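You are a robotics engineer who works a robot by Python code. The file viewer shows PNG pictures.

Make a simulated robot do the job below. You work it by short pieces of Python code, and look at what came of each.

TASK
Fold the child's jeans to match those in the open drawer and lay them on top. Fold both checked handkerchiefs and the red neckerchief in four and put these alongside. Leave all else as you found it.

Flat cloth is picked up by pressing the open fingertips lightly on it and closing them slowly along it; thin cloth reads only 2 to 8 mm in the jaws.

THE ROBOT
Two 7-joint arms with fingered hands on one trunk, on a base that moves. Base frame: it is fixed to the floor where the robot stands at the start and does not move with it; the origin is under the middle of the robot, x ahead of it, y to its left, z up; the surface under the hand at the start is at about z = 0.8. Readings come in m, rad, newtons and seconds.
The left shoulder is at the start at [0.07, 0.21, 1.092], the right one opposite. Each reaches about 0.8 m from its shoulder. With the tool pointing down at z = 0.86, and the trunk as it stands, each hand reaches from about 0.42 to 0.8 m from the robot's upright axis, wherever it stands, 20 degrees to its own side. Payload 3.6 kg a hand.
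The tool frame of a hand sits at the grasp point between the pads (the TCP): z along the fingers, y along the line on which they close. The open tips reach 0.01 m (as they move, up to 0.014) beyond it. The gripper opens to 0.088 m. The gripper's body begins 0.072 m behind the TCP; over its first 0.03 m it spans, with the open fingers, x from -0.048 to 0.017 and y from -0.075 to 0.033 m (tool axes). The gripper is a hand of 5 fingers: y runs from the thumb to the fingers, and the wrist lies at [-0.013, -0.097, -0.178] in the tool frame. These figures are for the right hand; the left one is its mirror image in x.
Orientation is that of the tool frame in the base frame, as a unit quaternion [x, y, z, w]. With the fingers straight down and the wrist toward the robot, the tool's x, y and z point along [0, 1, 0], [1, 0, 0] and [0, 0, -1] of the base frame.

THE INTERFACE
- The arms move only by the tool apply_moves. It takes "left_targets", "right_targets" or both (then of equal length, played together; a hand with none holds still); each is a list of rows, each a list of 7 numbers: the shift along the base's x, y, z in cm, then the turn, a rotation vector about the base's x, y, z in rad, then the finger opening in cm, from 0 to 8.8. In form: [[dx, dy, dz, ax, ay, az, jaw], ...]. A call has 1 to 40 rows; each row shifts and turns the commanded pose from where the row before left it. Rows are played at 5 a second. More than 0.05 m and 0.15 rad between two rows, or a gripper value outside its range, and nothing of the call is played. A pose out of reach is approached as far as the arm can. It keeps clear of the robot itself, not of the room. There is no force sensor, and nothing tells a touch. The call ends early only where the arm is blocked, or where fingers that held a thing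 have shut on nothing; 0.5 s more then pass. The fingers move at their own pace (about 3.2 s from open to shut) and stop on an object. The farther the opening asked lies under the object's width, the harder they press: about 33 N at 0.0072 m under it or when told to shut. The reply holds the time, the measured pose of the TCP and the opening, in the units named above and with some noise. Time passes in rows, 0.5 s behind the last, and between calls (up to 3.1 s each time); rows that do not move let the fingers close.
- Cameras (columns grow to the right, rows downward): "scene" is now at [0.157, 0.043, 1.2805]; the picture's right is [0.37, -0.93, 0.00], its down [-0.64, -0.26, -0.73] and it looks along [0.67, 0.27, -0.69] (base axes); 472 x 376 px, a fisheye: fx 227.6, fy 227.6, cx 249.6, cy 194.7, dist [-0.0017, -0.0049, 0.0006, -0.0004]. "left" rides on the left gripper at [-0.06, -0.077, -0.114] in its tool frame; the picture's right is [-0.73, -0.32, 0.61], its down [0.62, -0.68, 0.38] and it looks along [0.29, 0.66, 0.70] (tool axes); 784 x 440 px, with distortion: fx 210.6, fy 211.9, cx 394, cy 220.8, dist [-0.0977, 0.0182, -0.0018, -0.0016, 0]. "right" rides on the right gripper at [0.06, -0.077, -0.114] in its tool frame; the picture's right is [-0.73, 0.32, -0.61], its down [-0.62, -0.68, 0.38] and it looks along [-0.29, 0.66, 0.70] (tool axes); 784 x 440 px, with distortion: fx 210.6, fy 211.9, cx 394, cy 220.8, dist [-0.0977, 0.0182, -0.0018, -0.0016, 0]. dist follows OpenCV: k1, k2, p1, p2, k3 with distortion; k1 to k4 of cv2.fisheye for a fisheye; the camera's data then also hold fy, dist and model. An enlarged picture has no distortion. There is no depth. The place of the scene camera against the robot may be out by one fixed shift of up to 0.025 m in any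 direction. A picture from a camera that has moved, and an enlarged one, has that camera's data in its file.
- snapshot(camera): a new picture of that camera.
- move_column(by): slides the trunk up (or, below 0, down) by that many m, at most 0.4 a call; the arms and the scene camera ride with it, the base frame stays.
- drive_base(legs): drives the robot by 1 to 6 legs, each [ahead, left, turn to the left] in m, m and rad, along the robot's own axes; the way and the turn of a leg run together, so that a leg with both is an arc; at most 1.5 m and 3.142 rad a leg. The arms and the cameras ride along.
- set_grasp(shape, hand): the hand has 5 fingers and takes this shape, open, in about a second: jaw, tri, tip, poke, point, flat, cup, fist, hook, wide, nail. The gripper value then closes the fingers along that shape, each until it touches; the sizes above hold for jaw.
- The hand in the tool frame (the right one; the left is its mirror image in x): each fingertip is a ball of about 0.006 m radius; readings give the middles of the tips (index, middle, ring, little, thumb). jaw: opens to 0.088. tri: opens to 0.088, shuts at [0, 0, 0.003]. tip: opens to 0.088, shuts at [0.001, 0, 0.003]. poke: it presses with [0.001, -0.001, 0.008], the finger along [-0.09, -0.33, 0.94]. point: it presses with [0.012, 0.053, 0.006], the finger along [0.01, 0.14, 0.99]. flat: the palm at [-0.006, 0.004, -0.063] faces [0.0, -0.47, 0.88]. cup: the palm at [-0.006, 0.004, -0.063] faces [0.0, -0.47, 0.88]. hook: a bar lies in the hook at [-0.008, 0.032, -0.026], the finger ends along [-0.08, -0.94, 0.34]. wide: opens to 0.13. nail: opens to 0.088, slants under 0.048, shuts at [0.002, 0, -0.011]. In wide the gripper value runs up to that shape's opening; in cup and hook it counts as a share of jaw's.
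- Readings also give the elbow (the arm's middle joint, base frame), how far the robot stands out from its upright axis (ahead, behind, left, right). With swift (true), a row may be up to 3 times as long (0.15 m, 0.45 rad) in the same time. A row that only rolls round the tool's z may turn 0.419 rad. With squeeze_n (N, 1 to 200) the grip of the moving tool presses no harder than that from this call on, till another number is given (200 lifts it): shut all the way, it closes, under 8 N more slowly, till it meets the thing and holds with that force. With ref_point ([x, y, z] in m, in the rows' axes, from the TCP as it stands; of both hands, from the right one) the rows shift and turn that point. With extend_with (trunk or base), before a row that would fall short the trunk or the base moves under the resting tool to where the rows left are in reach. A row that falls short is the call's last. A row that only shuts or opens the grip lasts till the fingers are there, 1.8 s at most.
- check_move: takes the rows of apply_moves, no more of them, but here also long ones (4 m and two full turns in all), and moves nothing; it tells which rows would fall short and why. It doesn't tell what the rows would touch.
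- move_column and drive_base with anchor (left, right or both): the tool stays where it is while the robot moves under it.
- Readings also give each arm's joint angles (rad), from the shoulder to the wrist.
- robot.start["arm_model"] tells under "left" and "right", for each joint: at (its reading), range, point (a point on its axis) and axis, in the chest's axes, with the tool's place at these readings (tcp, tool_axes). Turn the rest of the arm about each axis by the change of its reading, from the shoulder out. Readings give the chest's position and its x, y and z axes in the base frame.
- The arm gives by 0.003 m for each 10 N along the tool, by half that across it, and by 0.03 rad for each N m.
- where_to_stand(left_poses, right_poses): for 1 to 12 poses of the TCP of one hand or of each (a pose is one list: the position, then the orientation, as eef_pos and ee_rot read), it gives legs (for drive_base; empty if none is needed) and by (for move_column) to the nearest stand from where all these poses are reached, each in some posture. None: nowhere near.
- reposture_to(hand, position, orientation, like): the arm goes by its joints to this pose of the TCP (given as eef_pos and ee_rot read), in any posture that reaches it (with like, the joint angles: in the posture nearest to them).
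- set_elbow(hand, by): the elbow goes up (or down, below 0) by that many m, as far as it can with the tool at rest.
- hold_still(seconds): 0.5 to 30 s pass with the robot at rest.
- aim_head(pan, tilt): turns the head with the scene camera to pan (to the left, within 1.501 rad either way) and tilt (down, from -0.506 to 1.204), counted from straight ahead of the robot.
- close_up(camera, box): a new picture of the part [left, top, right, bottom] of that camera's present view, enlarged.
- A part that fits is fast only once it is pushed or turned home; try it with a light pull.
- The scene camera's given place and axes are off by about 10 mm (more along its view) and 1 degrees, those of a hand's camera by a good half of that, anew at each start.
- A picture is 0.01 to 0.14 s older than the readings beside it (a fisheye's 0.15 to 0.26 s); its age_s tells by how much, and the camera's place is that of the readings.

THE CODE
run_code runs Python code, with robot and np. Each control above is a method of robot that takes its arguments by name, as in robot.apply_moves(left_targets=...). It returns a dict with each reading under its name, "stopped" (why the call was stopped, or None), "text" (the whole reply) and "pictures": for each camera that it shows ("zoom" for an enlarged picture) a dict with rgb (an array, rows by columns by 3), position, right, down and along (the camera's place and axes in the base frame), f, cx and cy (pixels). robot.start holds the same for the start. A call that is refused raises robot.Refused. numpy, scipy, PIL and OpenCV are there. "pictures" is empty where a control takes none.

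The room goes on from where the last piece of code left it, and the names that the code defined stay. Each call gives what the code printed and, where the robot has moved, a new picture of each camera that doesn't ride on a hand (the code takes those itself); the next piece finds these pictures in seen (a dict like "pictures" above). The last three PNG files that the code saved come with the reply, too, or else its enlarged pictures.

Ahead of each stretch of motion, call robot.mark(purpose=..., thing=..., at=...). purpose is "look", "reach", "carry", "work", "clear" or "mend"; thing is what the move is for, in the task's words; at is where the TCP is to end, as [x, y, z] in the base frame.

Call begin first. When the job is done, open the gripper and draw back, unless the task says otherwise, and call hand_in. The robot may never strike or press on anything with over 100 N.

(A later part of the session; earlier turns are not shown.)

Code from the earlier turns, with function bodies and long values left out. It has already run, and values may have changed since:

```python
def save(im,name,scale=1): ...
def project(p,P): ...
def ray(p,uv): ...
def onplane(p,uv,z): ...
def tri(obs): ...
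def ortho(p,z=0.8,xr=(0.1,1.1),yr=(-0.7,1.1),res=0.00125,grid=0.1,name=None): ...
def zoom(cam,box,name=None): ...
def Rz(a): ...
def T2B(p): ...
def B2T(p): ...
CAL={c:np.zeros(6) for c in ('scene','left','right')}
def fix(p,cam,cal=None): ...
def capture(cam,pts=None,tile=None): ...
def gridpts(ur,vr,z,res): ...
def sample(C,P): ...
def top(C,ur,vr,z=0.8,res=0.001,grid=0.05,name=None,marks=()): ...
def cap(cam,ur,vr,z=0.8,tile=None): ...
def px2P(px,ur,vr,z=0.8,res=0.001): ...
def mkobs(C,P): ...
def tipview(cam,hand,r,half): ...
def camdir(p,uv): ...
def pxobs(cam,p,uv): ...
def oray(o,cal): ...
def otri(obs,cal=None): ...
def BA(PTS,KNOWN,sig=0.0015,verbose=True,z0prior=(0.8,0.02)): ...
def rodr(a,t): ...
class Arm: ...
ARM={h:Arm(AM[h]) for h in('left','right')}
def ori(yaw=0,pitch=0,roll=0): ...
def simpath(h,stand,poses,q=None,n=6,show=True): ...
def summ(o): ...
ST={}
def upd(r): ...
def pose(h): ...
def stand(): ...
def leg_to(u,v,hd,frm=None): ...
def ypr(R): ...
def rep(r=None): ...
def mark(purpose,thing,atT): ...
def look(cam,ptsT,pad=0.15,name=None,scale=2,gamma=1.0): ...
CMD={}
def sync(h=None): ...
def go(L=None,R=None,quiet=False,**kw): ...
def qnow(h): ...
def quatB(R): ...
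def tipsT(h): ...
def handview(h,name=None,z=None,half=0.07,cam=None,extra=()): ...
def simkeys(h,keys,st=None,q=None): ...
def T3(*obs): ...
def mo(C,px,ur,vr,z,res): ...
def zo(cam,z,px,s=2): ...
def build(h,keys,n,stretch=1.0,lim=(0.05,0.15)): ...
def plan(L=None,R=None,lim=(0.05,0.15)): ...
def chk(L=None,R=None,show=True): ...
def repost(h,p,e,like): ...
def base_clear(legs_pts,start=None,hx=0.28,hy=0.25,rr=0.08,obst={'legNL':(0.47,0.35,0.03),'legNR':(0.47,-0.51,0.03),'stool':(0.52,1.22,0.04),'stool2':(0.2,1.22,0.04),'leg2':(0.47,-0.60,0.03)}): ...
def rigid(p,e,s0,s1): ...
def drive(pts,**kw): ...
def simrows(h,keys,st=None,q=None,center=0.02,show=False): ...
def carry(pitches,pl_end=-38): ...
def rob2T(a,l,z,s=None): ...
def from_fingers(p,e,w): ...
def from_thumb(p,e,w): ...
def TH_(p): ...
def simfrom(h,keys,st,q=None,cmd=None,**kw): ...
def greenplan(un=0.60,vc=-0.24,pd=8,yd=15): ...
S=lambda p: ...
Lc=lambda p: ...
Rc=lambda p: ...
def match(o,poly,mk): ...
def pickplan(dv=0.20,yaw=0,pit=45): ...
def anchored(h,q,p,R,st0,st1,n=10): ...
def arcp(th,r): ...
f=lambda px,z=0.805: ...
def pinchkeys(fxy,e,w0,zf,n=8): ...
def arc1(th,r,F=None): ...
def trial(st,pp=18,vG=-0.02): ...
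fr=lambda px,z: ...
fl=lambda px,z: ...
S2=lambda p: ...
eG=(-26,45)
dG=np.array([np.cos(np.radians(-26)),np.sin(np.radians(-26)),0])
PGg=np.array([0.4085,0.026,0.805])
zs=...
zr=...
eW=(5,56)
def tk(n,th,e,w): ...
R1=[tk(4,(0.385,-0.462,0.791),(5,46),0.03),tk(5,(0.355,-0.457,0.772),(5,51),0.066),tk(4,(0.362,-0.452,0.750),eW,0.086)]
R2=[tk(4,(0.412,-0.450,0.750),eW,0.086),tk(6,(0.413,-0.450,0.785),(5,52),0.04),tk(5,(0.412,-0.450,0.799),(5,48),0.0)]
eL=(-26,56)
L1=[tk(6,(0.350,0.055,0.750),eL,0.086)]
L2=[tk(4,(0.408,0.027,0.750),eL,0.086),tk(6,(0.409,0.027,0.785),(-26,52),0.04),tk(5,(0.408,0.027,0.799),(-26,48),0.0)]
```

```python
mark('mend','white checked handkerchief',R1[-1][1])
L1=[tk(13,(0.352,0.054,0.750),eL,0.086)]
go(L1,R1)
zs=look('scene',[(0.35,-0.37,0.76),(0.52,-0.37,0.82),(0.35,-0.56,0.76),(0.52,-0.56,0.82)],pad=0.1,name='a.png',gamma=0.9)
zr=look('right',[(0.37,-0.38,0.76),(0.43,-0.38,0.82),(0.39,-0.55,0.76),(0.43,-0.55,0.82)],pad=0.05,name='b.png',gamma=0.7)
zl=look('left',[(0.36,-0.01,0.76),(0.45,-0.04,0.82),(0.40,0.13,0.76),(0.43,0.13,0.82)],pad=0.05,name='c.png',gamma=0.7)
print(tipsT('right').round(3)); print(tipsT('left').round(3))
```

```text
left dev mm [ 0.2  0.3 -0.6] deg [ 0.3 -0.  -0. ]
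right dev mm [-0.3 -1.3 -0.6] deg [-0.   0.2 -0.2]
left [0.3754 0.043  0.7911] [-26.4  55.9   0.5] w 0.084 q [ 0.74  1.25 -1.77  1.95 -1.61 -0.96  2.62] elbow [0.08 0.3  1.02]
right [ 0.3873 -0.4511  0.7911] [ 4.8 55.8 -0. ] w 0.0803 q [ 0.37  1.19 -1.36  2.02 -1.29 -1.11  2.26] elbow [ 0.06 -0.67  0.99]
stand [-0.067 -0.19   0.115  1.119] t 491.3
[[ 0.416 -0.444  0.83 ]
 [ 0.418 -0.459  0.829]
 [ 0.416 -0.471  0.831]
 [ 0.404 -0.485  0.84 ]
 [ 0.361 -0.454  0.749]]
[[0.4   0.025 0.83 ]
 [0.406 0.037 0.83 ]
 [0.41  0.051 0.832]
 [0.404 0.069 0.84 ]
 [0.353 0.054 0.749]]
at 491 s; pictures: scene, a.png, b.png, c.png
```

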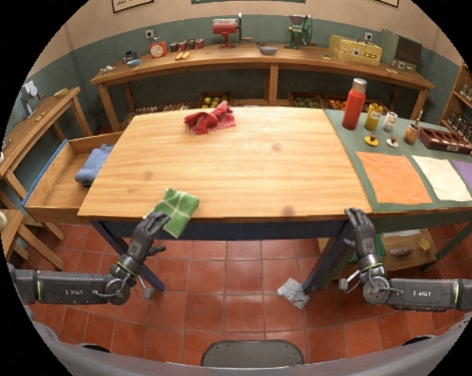

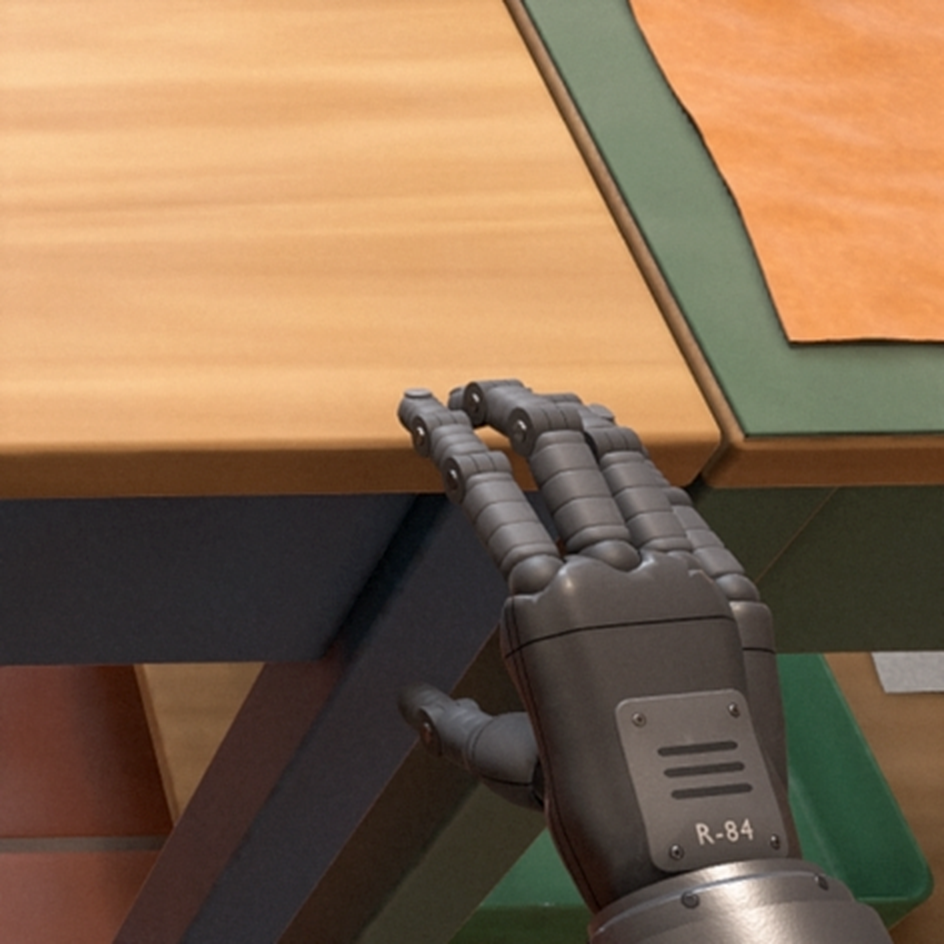

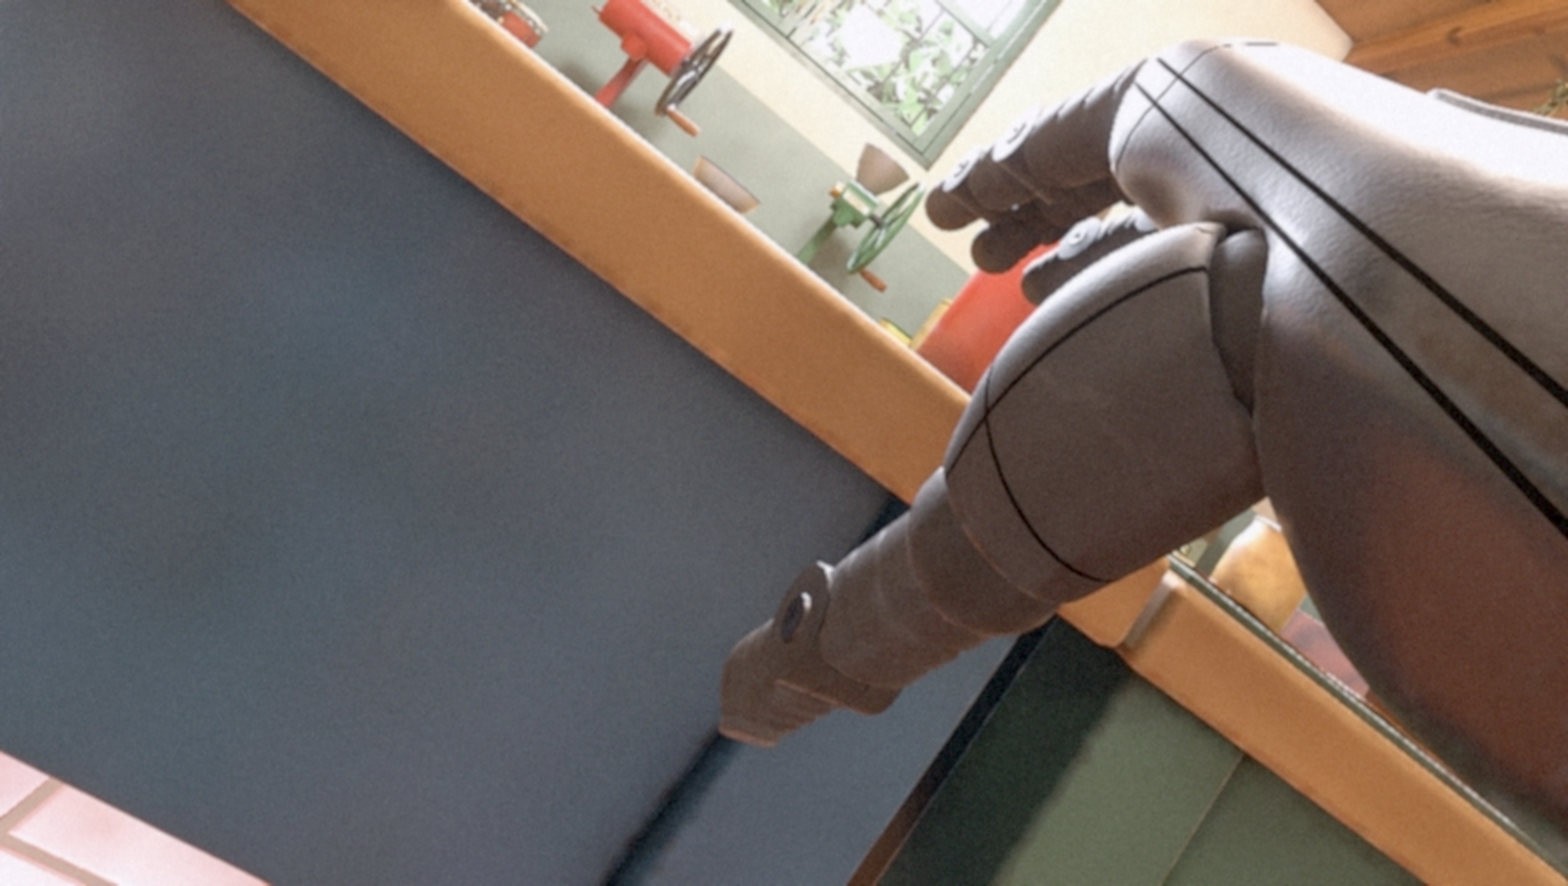

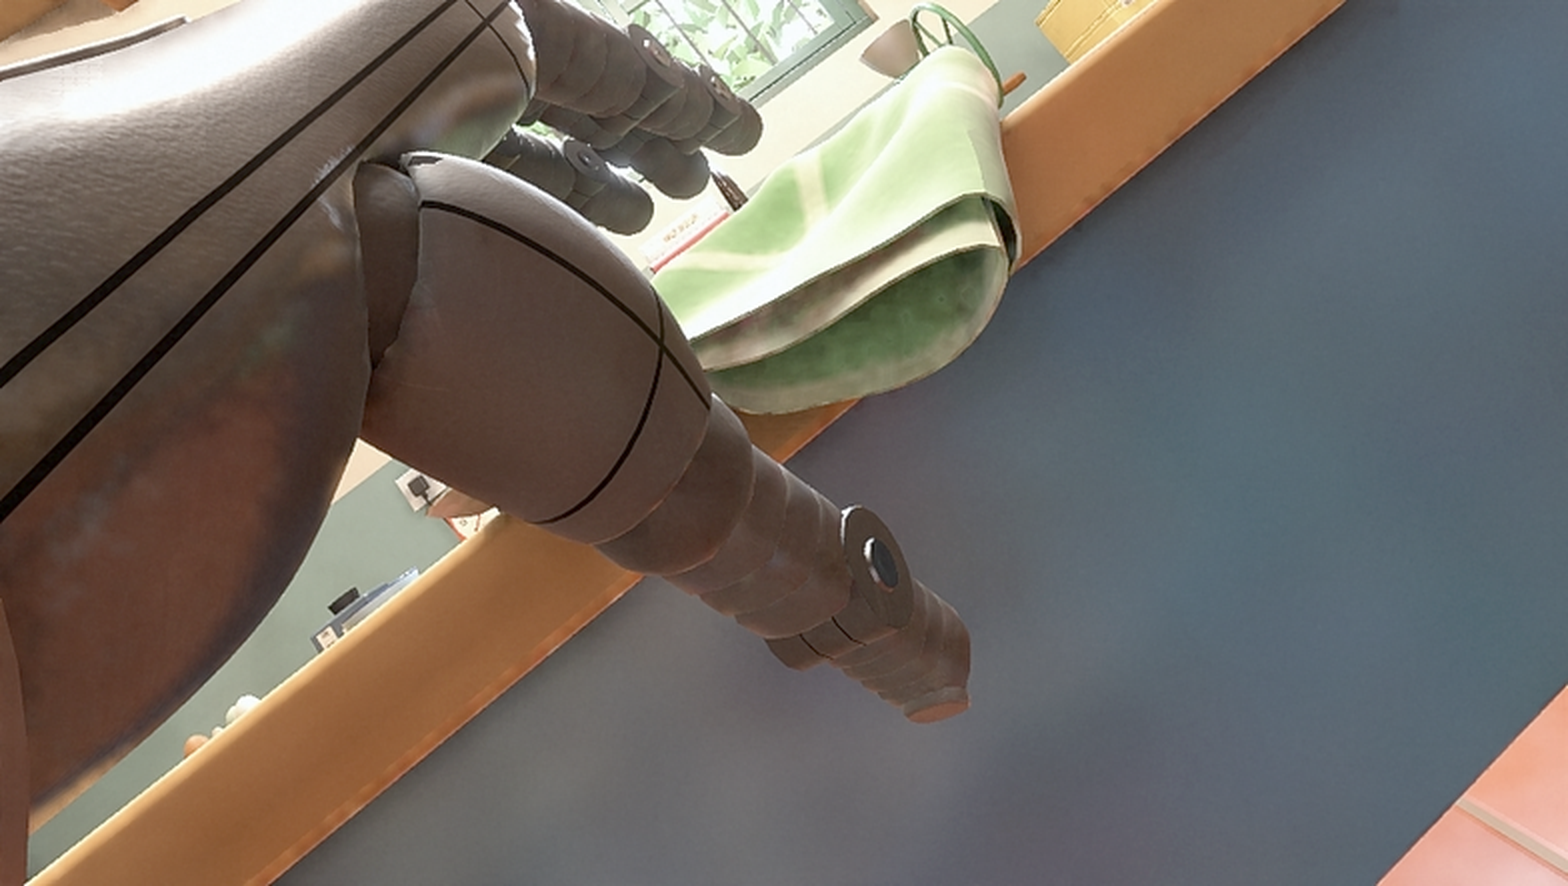

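```python
full=robot.snapshot(camera='scene')['pictures']['scene']
zs=robot.close_up(camera='scene',box=[255,255,335,335])['pictures']['zoom']; save(zs['rgb'],'a.png',2)
for px in [(0,0),(472,472),(940,940)]:
    print(B2T(onplane(fix(zs,'scene'),np.array(px)/2-0.5,0.0)))
C=cap('scene',(0.2,0.7),(-0.65,-0.15),z=0.0)
top(C,(0.2,0.7),(-0.65,-0.15),z=0.005,res=0.0006,name='b.png')
print(robot.start['text'][:3000])
print({k:v for k,v in ST.items() if k not in('text','pictures')})
```

```text
[ 0.69953137 -0.18123454  0.        ]
[ 0.3899828  -0.46325591  0.        ]
[ 0.16118427 -0.6717081   0.        ]
clock: 0.0
left_eef_pos: [0.4494, 0.349, 1.009]
left_ee_rot: [0.707, 0.707, -0.001, -0.001]
left_width: 0.0876
left_shape: jaw
left_fingertips: [[-0.0044, 0.049, 0.0021], [0.0091, 0.0499, 0.0029], [0.0232, 0.0503, -0.0004], [0.0366, 0.0486, -0.0165], [-0.0001, -0.0496, 0.0009]]
left_joint angles: [2.52, 1.497, -2.213, 2.166, 1.393, -1.279, 0.689]
left_elbow: [0.111, 0.514, 1.119]
right_eef_pos: [0.5811, -0.0675, 1.0411]
right_ee_rot: [0.707, 0.707, -0.001, 0.0]
right_width: 0.0876
right_shape: jaw
right_fingertips: [[0.0054, 0.0478, 0.0025], [-0.0092, 0.0498, 0.0031], [-0.0226, 0.0491, 0.0007], [-0.036, 0.0478, -0.0161], [-0.0001, -0.0503, 0.0007]]
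right_joint angles: [2.15, 0.459, -1.946, 1.644, -1.669, 1.173, -1.925]
right_elbow: [0.316, -0.322, 1.24]
trunk travel left (down, up): [-0.628, 0.312]
robot x, y, heading: [0.0002, -0.0012, 0.001]
stands out: [0.64, 0.27, 0.58, 0.39]
chest position: [0.0027, 0.0012, 1.0921]
chest axes: [[1.0, 0.0, -0.0025], [0.0, 1.0, -0.0011], [0.0025, 0.0011, 1.0]]
head pan, tilt: [0.38, 0.756]
{'stopped': None, 'clock': 491.3, 'left_eef_pos': [0.3412, 0.1623, 0.7911], 'left_ee_rot': [0.663, 0.584, 0.312, 0.35], 'left_width': 0.084, 'left_shape': 'jaw', 'left_fingertips': [[-0.005, 0.0485, 0.0029], [0.0085, 0.0489, 0.0036], [0.0221, 0.0489, -0.0001], [0.0357, 0.048, -0.0155], [0.0002, -0.0488, 0.0026]], 'left_joint angles': [0.738, 1.255, -1.77, 1.946, -1.609, -0.96, 2.616], 'left_elbow': [-0.023, 0.314, 1.024], 'right_eef_pos': [0.5126, -0.3012, 0.7911], 'right_ee_rot': [0.483, 0.74, 0.392, 0.256], 'right_width': 0.0803, 'right_shape': 'jaw', 'right_fingertips': [[0.0049, 0.0486, 0.0026], [-0.0102, 0.0484, 0.003], [-0.022, 0.0484, -0.0005], [-0.0354, 0.0476, -0.0161], [-0.0004, -0.0496, 0.0011]], 'right_joint angles': [0.368, 1.192, -1.365, 2.018, -1.288, -1.114, 2.264], 'right_elbow': [0.272, -0.618, 0.99], 'trunk travel left (down, up)': [-0.654, 0.286], 'robot x, y, heading': [-0.0022, -0.2011, 0.332], 'stands out': [0.5, 0.27, 0.56, 0.55], 'chest position': [-0.0023, -0.1997, 1.1187], 'chest axes': [[0.9463, 0.3232, -0.0015], [-0.3232, 0.9463, -0.0001], [0.0014, 0.0006, 1.0]], 'head pan, tilt': [0.002, 0.85], 'arm_model': {'left': {'at': [2.5206, 1.49662, -2.21325, 2.16665, 1.39295, -1.27933, 0.68871], 'range': [[-1.15192, 2.96706], [-0.40143, 2.56563], [-2.56563, 2.56563], [0.03491, 2.51327], [-2.86234, 2.86234], [-1.41372, 1.41372], [-3.00197, 3.00197]], 'point': [[0.0673, 0.1412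, 0.0005], [0.0673, 0.2091, 0.0005], [0.0712, 0.3009, 0.0062], [0.1081, 0.5133, 0.0282], [0.1958, 0.4796, 0.0548], [0.347, 0.359, 0.0976], [0.3802, 0.3591, 0.0538]], 'axis': [[0.0, -1.0, -0.0011], [-0.8147, -0.0006, 0.5798], [-0.0429, -0.9972, -0.0614], [0.3058, 0.0454, -0.951], [-0.7632, 0.6089, -0.2164], [-0.5062, -0.7714, -0.3856], [-0.6041, -0.0019, 0.7969]], 'slides': [False, False, False, False, False, False, False], 'tcp': [0.4443, 0.3468, -0.0799], 'tool_axes': [[-0.0003, 1.0, 0.0022], [1.0, 0.0003, 0.0028], [0.0028, 0.0022, -1.0]]}, 'right': {'at': [2.14972, 0.45867, -1.94604, 1.64393, -1.66784, 1.17234, -1.9251], 'range': [[-1.15192, 2.96706], [-0.40143, 2.56563], [-2.56563, 2.56563], [0.03491, 2.51327], [-2.86234, 2.86234], [-1.41372, 1.41372], [-3.00197, 3.00197]], 'point': [[0.0673, -0.1435, 0.0002], [0.0673, -0.2115, 0.0001], [0.1362, -0.2523, 0.0454], [0.313, -0.3232, 0.1487], [0.3816, -0.2537, 0.1521], [0.4785, -0.0825, 0.1294], [0.5117, -0.0825, 0.0856]], 'axis': [[0.0, -1.0, -0.0011], [0.5492, 0.0009, -0.8357], [0.7493, -0.4433, 0.492], [-0.3754, 0.3277, 0.867], [0.4894, 0.8645, -0.1148], [-0.747, 0.3476, -0.5666], [0.6046, 0.0008, -0.7965]], 'slides': [False, False, False, False, False, False, False], 'tcp': [0.576, -0.0697, -0.0481], 'tool_axes': [[0.0001, 1.0, 0.0012], [1.0, -0.0002, 0.0035], [0.0035, 0.0012, -1.0]]}}, "left joints allow a turn about the tool's z of": [1.571, -2.094], "right joints allow a turn about the tool's z of": [2.094, -1.571], 'stopped in row 19 (right hand)': 'the held thing left the tool; the commanded pose is now the measured one'}
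at 491 s; pictures: a.png, b.png
```

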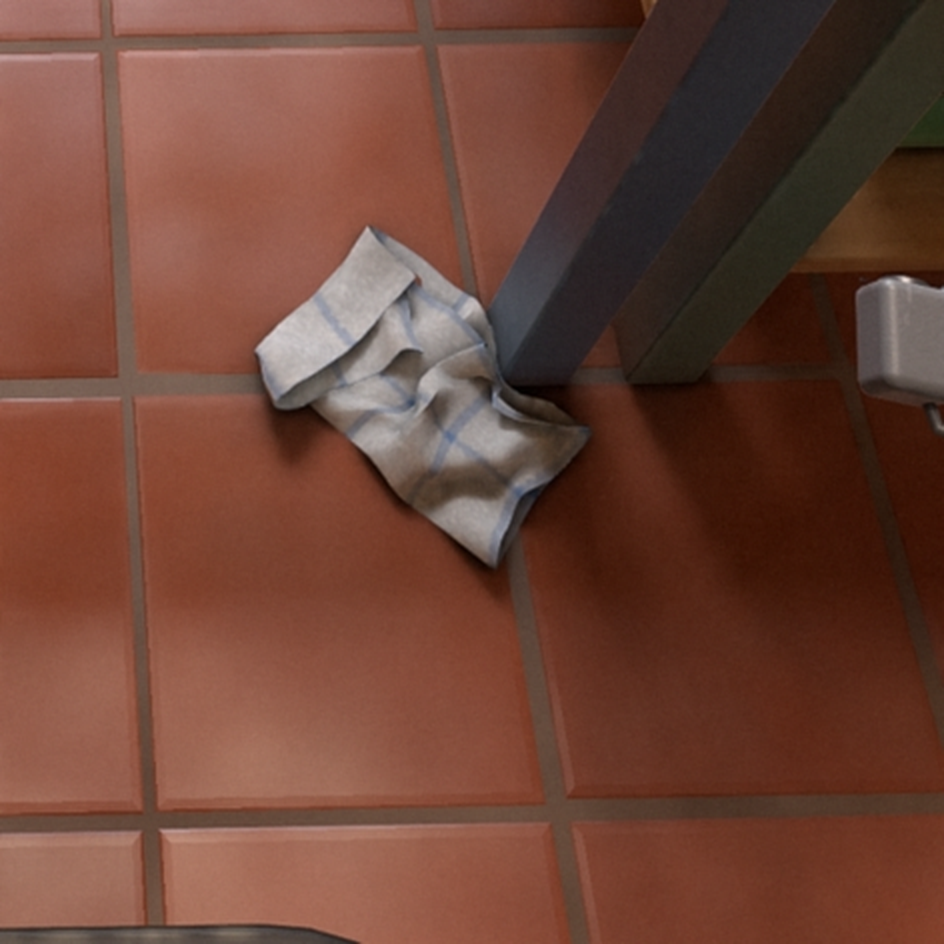

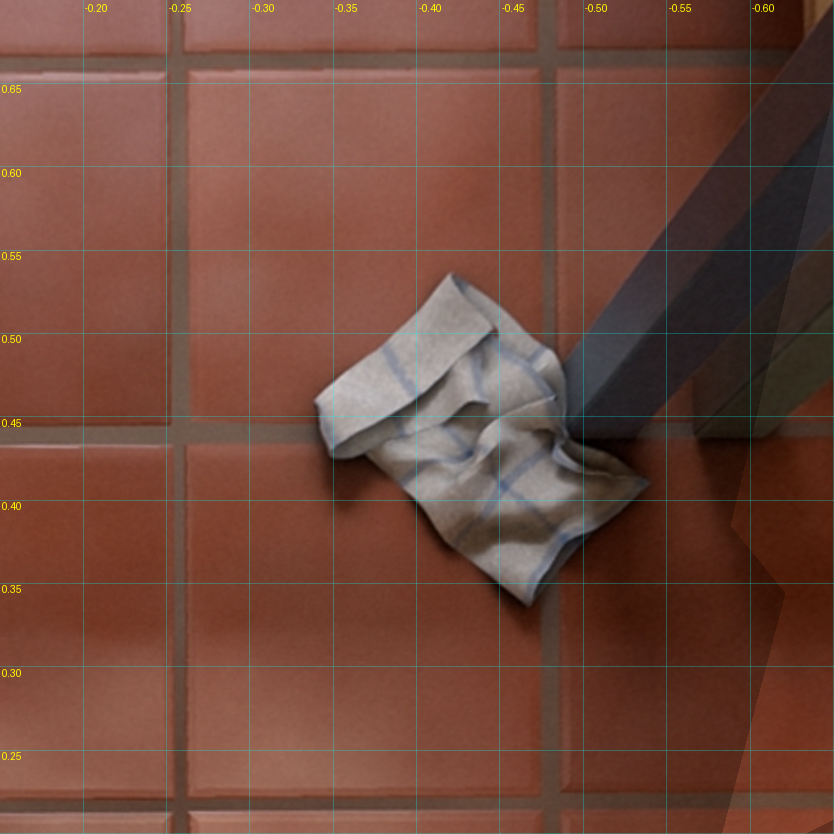

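```python
L2=[tk(5,(0.408,0.036,0.746),eL,0.086)]
L3=[tk(6,(0.410,0.036,0.783),(-26,53),0.044),tk(6,(0.410,0.036,0.799),(-26,48),0.0),(2,None,None,None)]
assert chk(L2+L3,None)
mark('reach','green checked handkerchief',L3[1][1])
go(L2,None)
zl=look('left',[(0.36,-0.01,0.76),(0.45,-0.04,0.82),(0.40,0.13,0.76),(0.43,0.13,0.82)],pad=0.05,name='c.png',gamma=0.8)
print(tipsT('left').round(3))
```

```text
check (19 rows): every row is in reach
left dev mm [-0.2 -0.3 -0.5] deg [ 0.4 -0.2 -0. ]
left [0.431  0.0245 0.7872] [-26.6  56.    0.7] w 0.084 q [ 0.83  1.13 -1.75  1.82 -1.53 -0.88  2.62] elbow [0.11 0.29 1.01]
right [ 0.3874 -0.4511  0.7911] [ 4.8 55.8 -0. ] w 0.0806 q [ 0.37  1.19 -1.36  2.02 -1.28 -1.11  2.26] elbow [ 0.06 -0.67  0.99]
stand [-0.067 -0.19   0.115  1.118] t 492.7
[[0.455 0.007 0.826]
 [0.462 0.019 0.826]
 [0.465 0.032 0.828]
 [0.459 0.05  0.836]
 [0.409 0.036 0.745]]
at 493 s; pictures: scene, c.png
```

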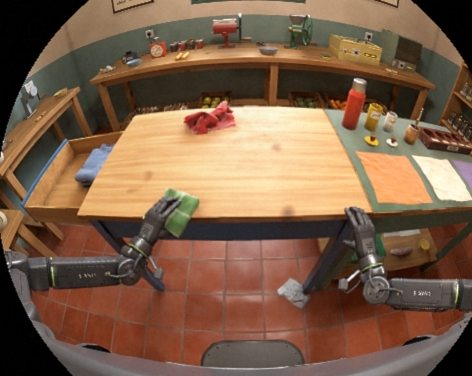

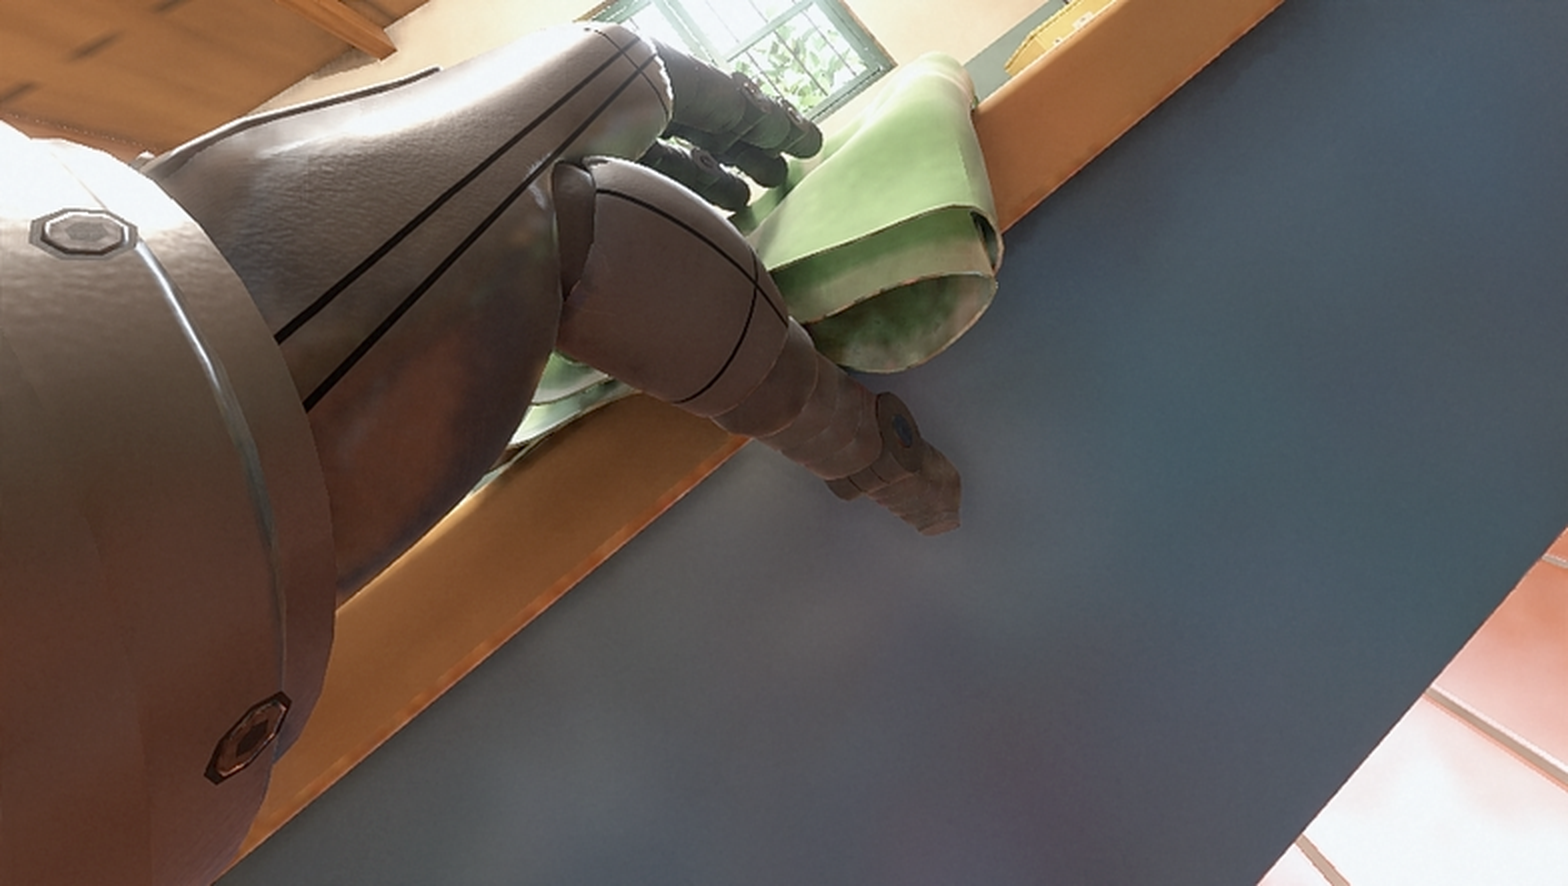

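```python
go(L3,None,squeeze_n=12)
zl=look('left',[(0.36,-0.01,0.76),(0.45,-0.04,0.82),(0.40,0.13,0.76),(0.43,0.13,0.82)],pad=0.05,name='c.png',gamma=0.8)
zs=look('scene',[(0.34,-0.07,0.78),(0.55,-0.07,0.82),(0.34,0.15,0.78),(0.55,0.15,0.82)],pad=0.05,name='a.png',gamma=0.9)
print(tipsT('left').round(3))
```

```text
left dev mm [-0.1 -0.2  1.5] deg [ 0.1 -0.3  0.1]
left [0.4122 0.0347 0.8063] [-26.2  48.2   0.3] w 0.0 q [ 0.87  1.26 -1.73  2.   -1.36 -0.72  2.49] elbow [0.09 0.31 1.04]
right [ 0.3871 -0.4513  0.7912] [ 4.8 55.8 -0. ] w 0.0806 q [ 0.37  1.19 -1.36  2.02 -1.29 -1.11  2.26] elbow [ 0.06 -0.67  0.99]
stand [-0.067 -0.19   0.115  1.118] t 496.1
[[0.418 0.027 0.809]
 [0.424 0.04  0.809]
 [0.426 0.055 0.806]
 [0.421 0.07  0.812]
 [0.41  0.035 0.796]]
at 497 s; pictures: scene, c.png, a.png
```

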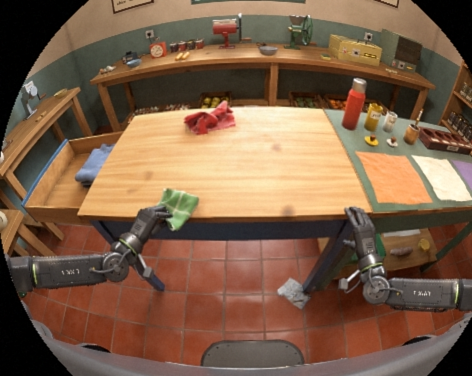

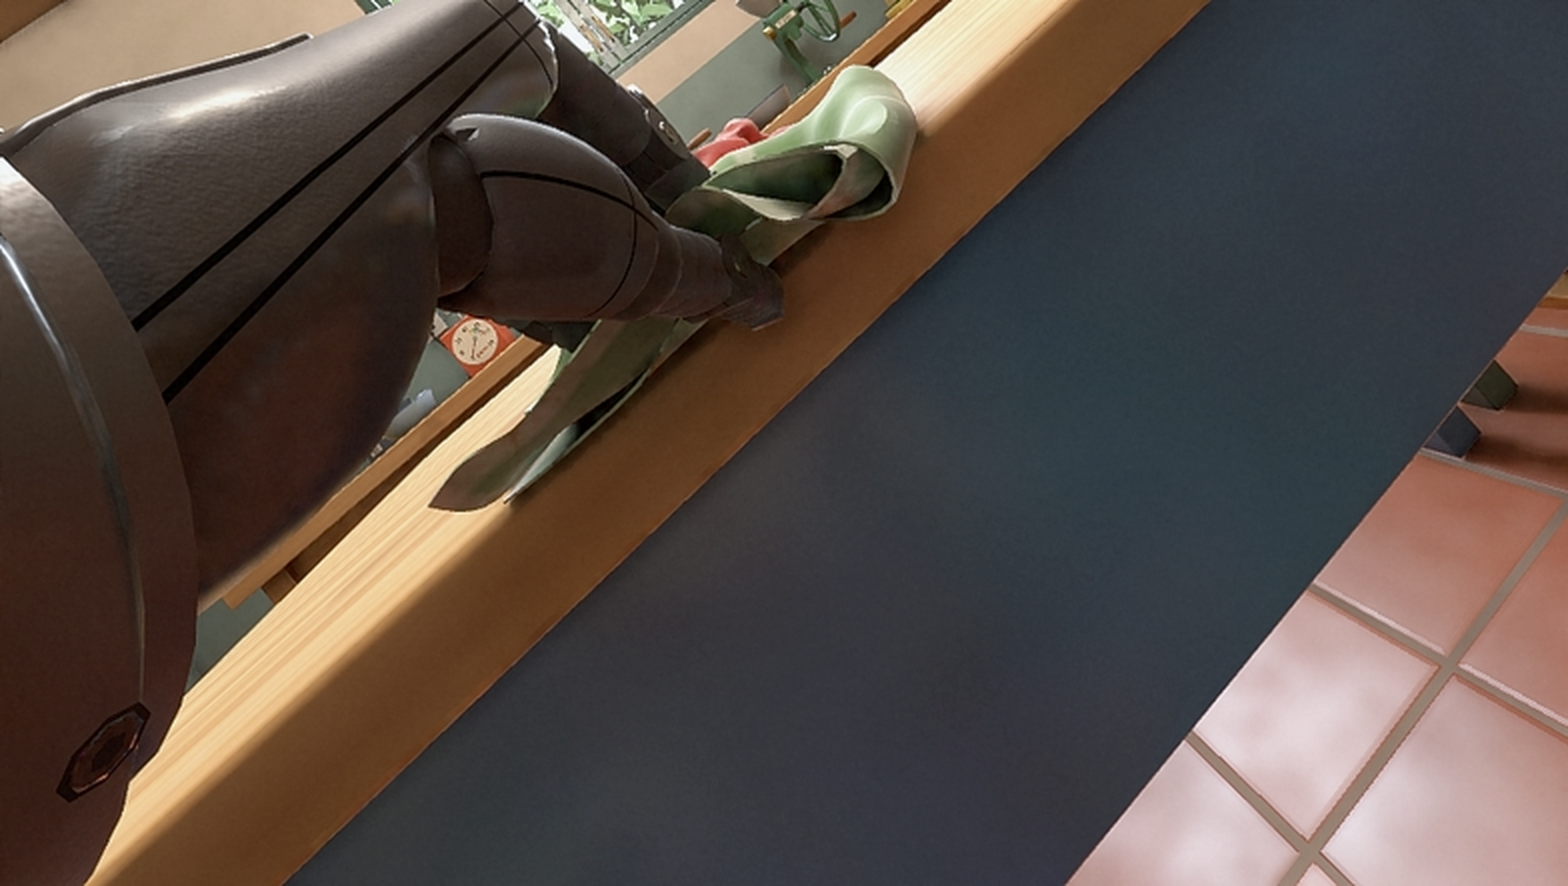

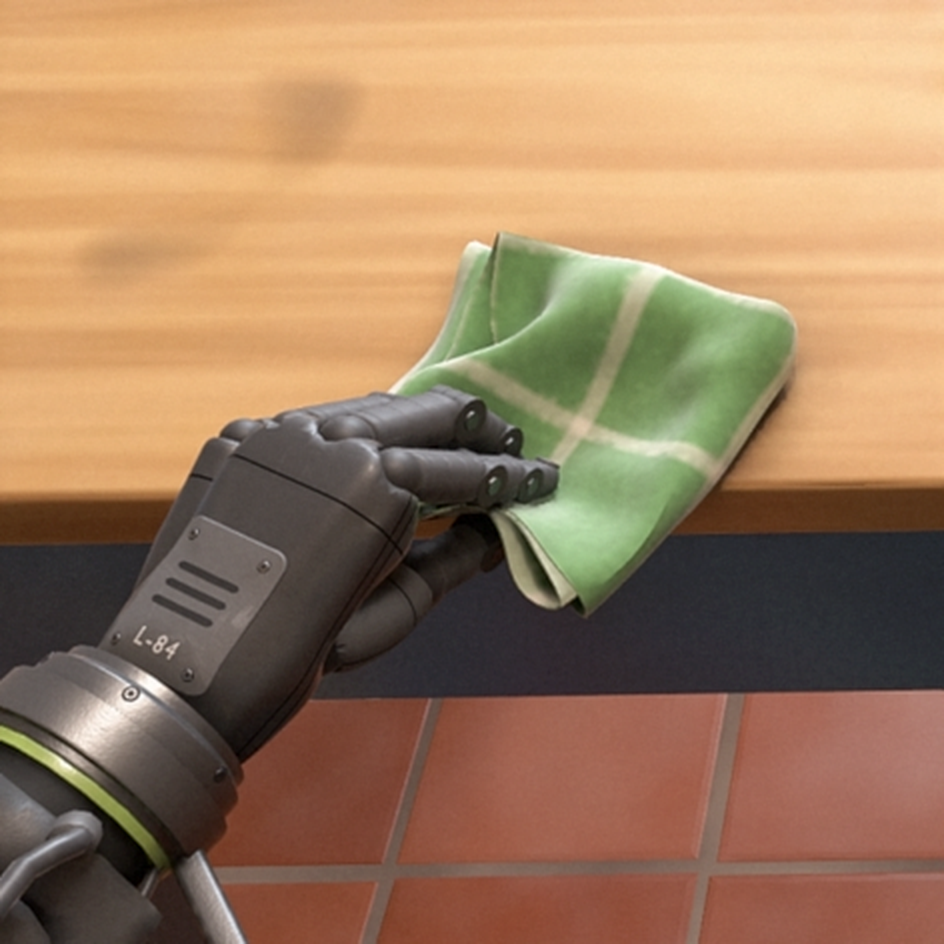

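```python
La=[(3,(0.414,0.034,0.825),(-26,48),None),(5,(0.445,0.02,0.875),(-24,42),None)]
Ra=[(8,(0.365,-0.44,0.87),(5,42),0.07)]
assert chk(La,Ra)
mark('carry','green checked handkerchief',La[-1][1])
go(La,Ra)
zl=look('left',[(0.40,-0.05,0.80),(0.50,-0.05,0.88),(0.44,0.12,0.80),(0.46,0.12,0.89)],pad=0.05,name='c.png',gamma=0.8)
zs=look('scene',[(0.36,-0.07,0.80),(0.55,-0.07,0.88),(0.36,0.15,0.80),(0.55,0.15,0.88)],pad=0.05,name='a.png',gamma=0.9)
```

```text
check (8 rows): every row is in reach
left dev mm [-0.1 -0.4 -0.2] deg [ 0.3 -0.1  0.1]
right dev mm [-0.1 -0.8 -0.6] deg [ 0.2 -0.2  0. ]
left [0.4449 0.0196 0.8748] [-24.2  42.    0.5] w 0.0 q [ 1.08  1.3  -1.66  2.15 -0.72 -0.55  2.  ] elbow [0.1  0.31 1.06]
right [ 0.3649 -0.4408  0.8694] [ 4.9 42.2  0.3] w 0.0723 q [ 0.47  1.44 -1.27  2.44 -0.74 -1.01  1.9 ] elbow [ 0.04 -0.7   1.06]
stand [-0.067 -0.19   0.115  1.118] t 498.9
at 499 s; pictures: scene, c.png, a.png
```

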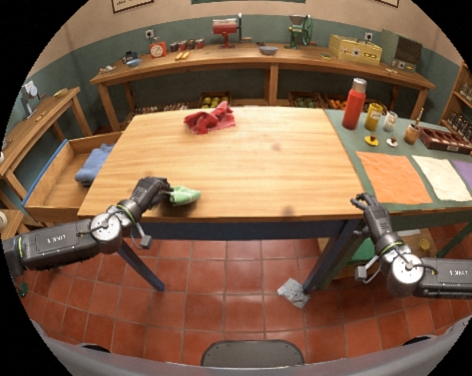

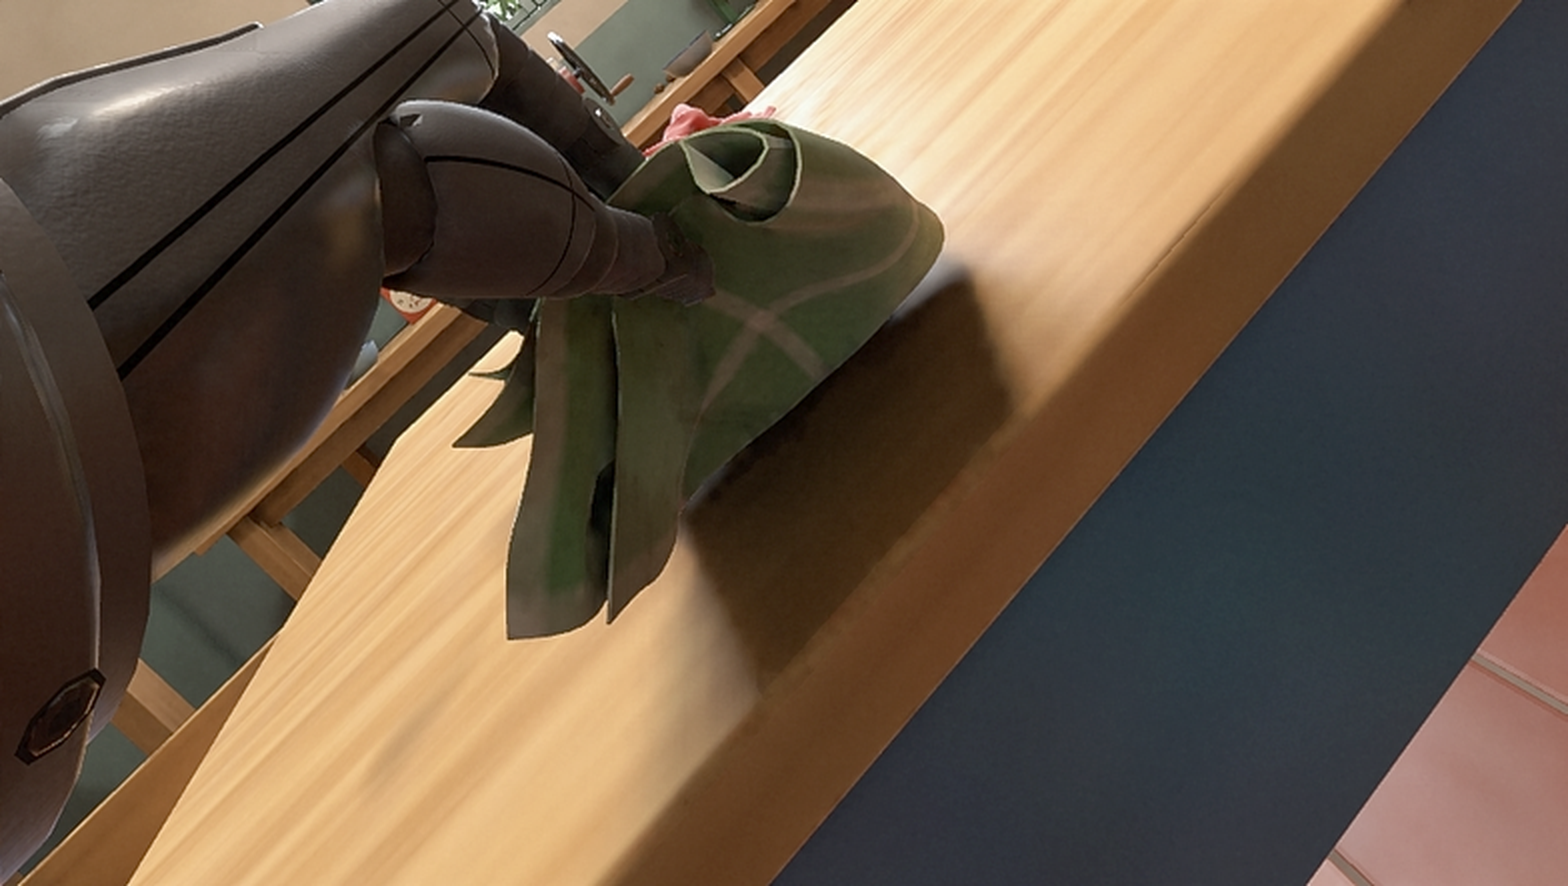

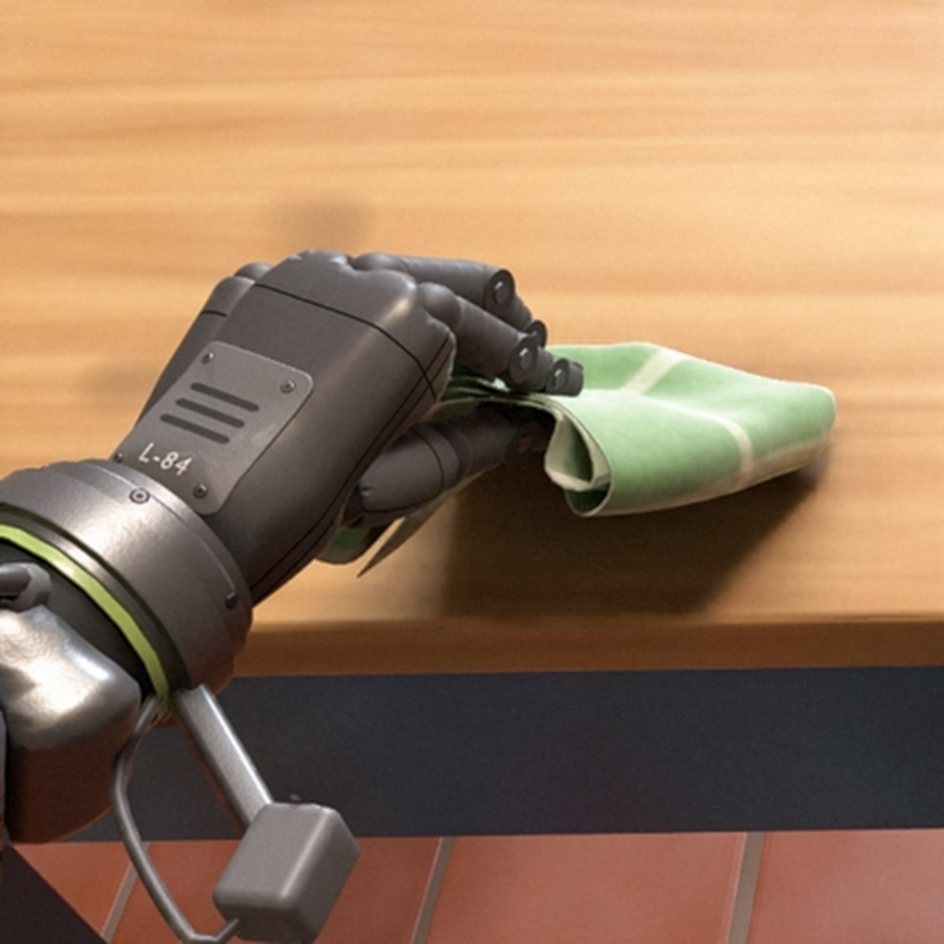

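```python
BOX={'near':((0.478,0.39,0.62),(0.497,0.885,0.752)),'far':((0.975,0.39,0.62),(0.995,0.885,0.752)),'front':((0.46,0.863,0.61),(1.01,0.90,0.772)),'table':((0.424,-0.547,0.66),(1.047,0.39,0.80)),'jeans':((0.68,0.445,0.64),(0.92,0.63,0.72))}
def bdist(P,b):
    lo,hi=np.array(b[0]),np.array(b[1]); d=np.maximum(lo-P,P-hi); return np.linalg.norm(np.maximum(d,0),axis=-1)+np.minimum(d.max(-1),0)
def armspheres(h,p,Rm,el,sh=None,w=0.06):
    sx=1 if h=='right' else -1
    T=lambda x,y,z:p+Rm@np.array([sx*x,y,z]); wr=T(-0.013,-0.097,-0.178)
    Sp=[('cam',T(0.066,-0.085,-0.122),0.026),('palm',T(-0.014,-0.02,-0.085),0.045),('cuff',T(-0.013,-0.06,-0.13),0.045),('wrist',wr,0.048),('little',T(-0.038,w/2+0.008,-0.03),0.012),('thumb',T(0,-w/2-0.012,-0.035),0.014)]
    Sp+=[('fore',wr+(el-wr)*t,0.046+0.01*t) for t in np.linspace(0.1,1,8)]
    if sh is not None: Sp+=[('upper',el+(sh-el)*t,0.055) for t in np.linspace(0.2,0.8,4)]
    return Sp
def simclear(h,keys,st=None,q=None,cmd=None,boxes=None,center=0.02,quiet=False):
    boxes=boxes or BOX; s0=stand(); st=st or s0; old=CMD[h]
    if cmd is None:
        d=Rz(np.radians(st[2]-s0[2])); c0=np.array([s0[0],s0[1],s0[3]]); c1=np.array([st[0],st[1],st[3]])
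        cmd=[c1+d@(old[0]-c0),d@old[1],old[2]]
    CMD[h]=cmd
    try: a,P=plan(**{'L' if h=='left' else 'R':keys})
    finally: CMD[h]=old
    q=(qnow(h) if q is None else q).copy(); A=ARM[h]; Rb=Rz(np.radians(st[2])); c=np.array([st[0],st[1],st[3]]); Q=[];E=[];best={}
    for i,(p,Rm,w) in enumerate(P[h]):
        q,err,mg,PP=A.ik(Rb.T@(p-c),Rb.T@Rm,q,center=center); Q.append(q); E.append(err); el=Rb@PP[3]+c; sh=Rb@PP[1]+c
        for nm,x,r in armspheres(h,p,Rm,el,sh,w):
            for k,b in boxes.items():
                dd=float(bdist(x,b))-r
                if k not in best or dd<best[k][0]: best[k]=(round(dd,3),nm,i)
    Q=np.array(Q); mg=np.minimum(Q-A.rng[:,0],A.rng[:,1]-Q)
    if not quiet: print(h,np.round(st,2),'err %.3f'%max(E),'margin %.2f j%d'%(mg.min(),mg.min(0).argmin()+1),'q6 %.2f..%.2f'%(Q[:,5].min(),Q[:,5].max()),'q',Q[-1].round(2),'el',el.round(2),{k:v for k,v in best.items() if v[0]<0.08})
    return Q[-1],P[h][-1]
for st in [(0.12,0.55,0,1.118),(0.2,0.68,0,1.118),(0.27,0.68,0,1.118),(0.27,0.70,-15,1.118),(0.27,0.70,0,1.05),(0.2,0.68,-10,1.05),(0.2,0.68,-10,1.118)]:
  for pit in (30,42):
    Lup=[(6,(0.50,-0.06,0.95),(-10,35),None)]
    q1,c1=simclear('left',Lup,quiet=True)
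    s0=stand(); d=Rz(np.radians(st[2]-s0[2])); cmd=[np.array([st[0],st[1],st[3]])+d@(c1[0]-np.array([s0[0],s0[1],s0[3]])),d@c1[1],0.0]
    simclear('left',[(8,(0.87,0.765,0.80),(0,pit),None),(4,(0.87,0.765,0.735),(0,pit),None),(6,(0.835,0.735,0.657),(0,pit),None),(4,(0.80,0.735,0.675),(0,pit),0.04)],st=st,q=q1,cmd=cmd)
```

```text
left [0.12 0.55 0.   1.12] err 0.000 margin 0.35 j4 q6 -1.01..-0.25 q [ 0.8   0.44 -1.31  0.98 -0.52 -0.52  1.79] el [0.4  0.87 0.92] {'near': (np.float64(0.043), 'fore', 21), 'front': (0.042, 'palm', 12), 'jeans': (0.013, 'cam', 17)}
left [0.12 0.55 0.   1.12] err 0.009 margin 0.07 j7 q6 -1.01..-0.45 q [ 0.62  0.35 -1.03  0.89 -1.21 -0.51  2.17] el [0.37 0.84 0.89] {'near': (np.float64(0.001), 'fore', 21), 'front': (np.float64(0.029), 'fore', 21), 'jeans': (0.013, 'cam', 17)}
left [0.2  0.68 0.   1.12] err 0.000 margin 0.35 j6 q6 -1.06..-0.83 q [ 0.86  0.34 -1.65  1.29 -0.4  -1.    1.87] el [0.49 0.97 0.92] {'near': (np.float64(0.065), 'fore', 21), 'front': (np.float64(0.018), 'fore', 18), 'jeans': (0.013, 'cam', 17)}
left [0.2  0.68 0.   1.12] err 0.000 margin 0.34 j6 q6 -1.07..-0.91 q [ 0.76  0.31 -1.62  1.19 -0.74 -1.06  2.05] el [0.47 0.95 0.9 ] {'near': (np.float64(0.03), 'fore', 21), 'front': (np.float64(-0.003), 'fore', 19), 'jeans': (0.013, 'cam', 17)}
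left [0.27 0.68 0.   1.12] err 0.000 margin 0.22 j6 q6 -1.19..-1.05 q [ 0.78  0.44 -1.67  1.55 -0.47 -1.19  1.85] el [0.54 0.99 0.91] {'near': (np.float64(0.074), 'fore', 21), 'front': (np.float64(0.007), 'fore', 18), 'jeans': (0.013, 'cam', 17)}
left [0.27 0.68 0.   1.12] err 0.000 margin 0.19 j6 q6 -1.22..-1.08 q [ 0.63  0.41 -1.58  1.46 -0.82 -1.2   1.96] el [0.51 0.98 0.88] {'near': (np.float64(0.036), 'fore', 21), 'front': (np.float64(-0.017), 'fore', 18), 'jeans': (0.013, 'cam', 17)}
left [  0.27   0.7  -15.     1.12] err 0.000 margin 0.06 j6 q6 -1.35..-1.09 q [ 0.67  0.67 -1.58  1.71 -0.49 -1.35  1.93] el [0.59 1.   0.92] {'front': (np.float64(0.007), 'fore', 18), 'jeans': (0.013, 'cam', 17)}
left [  0.27   0.7  -15.     1.12] err 0.000 margin 0.03 j6 q6 -1.38..-1.09 q [ 0.45  0.6  -1.39  1.61 -0.86 -1.33  1.95] el [0.55 1.   0.88] {'near': (np.float64(0.048), 'fore', 21), 'front': (np.float64(-0.019), 'fore', 17), 'jeans': (0.013, 'cam', 17)}
left [0.27 0.7  0.   1.05] err 0.000 margin 0.08 j6 q6 -1.33..-1.08 q [ 0.9   0.46 -1.67  1.75 -0.32 -1.33  1.74] el [0.56 1.02 0.87] {'near': (np.float64(0.071), 'fore', 21), 'front': (np.float64(-0.01), 'fore', 17), 'jeans': (0.013, 'cam', 17)}
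left [0.27 0.7  0.   1.05] err 0.000 margin 0.10 j6 q6 -1.31..-1.09 q [ 0.69  0.44 -1.53  1.69 -0.7  -1.3   1.75] el [0.52 1.01 0.83] {'near': (np.float64(0.026), 'fore', 21), 'front': (np.float64(-0.042), 'fore', 18), 'jeans': (0.013, 'cam', 17)}
left [  0.2    0.68 -10.     1.05] err 0.000 margin 0.20 j6 q6 -1.22..-1.04 q [ 0.95  0.66 -1.64  1.69 -0.26 -1.22  1.83] el [0.54 1.   0.9 ] {'near': (np.float64(0.072), 'fore', 21), 'front': (np.float64(0.001), 'fore', 17), 'jeans': (0.013, 'cam', 17)}
left [  0.2    0.68 -10.     1.05] err 0.000 margin 0.16 j6 q6 -1.25..-1.07 q [ 0.8   0.63 -1.56  1.63 -0.59 -1.25  1.91] el [0.52 1.   0.87] {'near': (np.float64(0.033), 'fore', 21), 'front': (np.float64(-0.027), 'fore', 17), 'jeans': (0.013, 'cam', 17)}
left [  0.2    0.68 -10.     1.12] err 0.000 margin 0.30 j6 q6 -1.11..-0.95 q [ 0.83  0.56 -1.63  1.45 -0.39 -1.11  1.94] el [0.53 0.98 0.93] {'near': (np.float64(0.076), 'fore', 21), 'front': (np.float64(0.017), 'fore', 18), 'jeans': (0.013, 'cam', 17)}
left [  0.2    0.68 -10.     1.12] err 0.000 margin 0.24 j6 q6 -1.17..-1.04 q [ 0.71  0.52 -1.57  1.36 -0.72 -1.17  2.07] el [0.51 0.97 0.91] {'near': (np.float64(0.04), 'fore', 21), 'front': (np.float64(-0.005), 'fore', 18), 'jeans': (0.013, 'cam', 17)}
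at 499 s; pictures: none, as the robot has not moved
```

```python
Lup=[(7,(0.55,-0.02,0.94),(-5,34),None)]
Rup=[(7,(0.42,-0.43,0.95),(10,20),0.06)]
assert chk(Lup,Rup)
mark('carry','green checked handkerchief',(0.74,0.75,0.94))
go(Lup,Rup)
drive([(0.12,0.58,0)])
C=cap('scene',(0.42,1.05),(0.35,0.95),z=0.7)
top(C,(0.42,1.05),(0.35,0.95),z=0.643,res=0.0007,name='a.png')
top(C,(0.42,1.05),(0.35,0.95),z=0.752,res=0.0007,name='b.png')
p,_=pose('left')
zl=look('left',[p+[-0.03,-0.08,-0.1],p+[0.1,-0.08,0],p+[0,0.1,-0.1],p+[0.05,0.1,0.02]],pad=0.1,name='c.png',gamma=0.8)
```

```text
check (7 rows): every row is in reach
left dev mm [ 0.2  0.2 -0.4] deg [ 0.1 -0.1 -0.2]
right dev mm [-0.1 -1.  -0.2] deg [ 0.2 -0.1 -0.2]
left [ 0.5502 -0.0198  0.9396] [-5.3 34.   0.2] w 0.0 q [ 1.46  0.92 -1.72  1.98  0.12 -0.97  1.57] elbow [0.21 0.25 1.09]
right [ 0.4199 -0.431   0.9498] [ 9.8 20.1  0.2] w 0.0567 q [ 0.94  1.36 -1.03  2.37  0.61 -0.97  1.06] elbow [ 0.08 -0.69  1.08]
stand [-0.067 -0.19   0.115  1.118] t 501.0
{'legNL': 0.05, 'legNR': 0.262, 'stool': 0.391, 'stool2': 0.35, 'leg2': 0.31}
left [0.7446 0.7394 0.9399] [-5.7 34.1  0.3] w 0.0 q [ 1.46  0.92 -1.72  1.98  0.12 -0.97  1.57] elbow [0.41 1.01 1.09]
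right [0.6114 0.3296 0.9494] [ 9.3 20.2  0.1] w 0.0632 q [ 0.94  1.36 -1.03  2.37  0.6  -0.97  1.06] elbow [0.27 0.07 1.08]
stand [ 0.126  0.572 -0.286  1.118] t 505.7
at 506 s; pictures: scene, a.png, b.png, c.png
```

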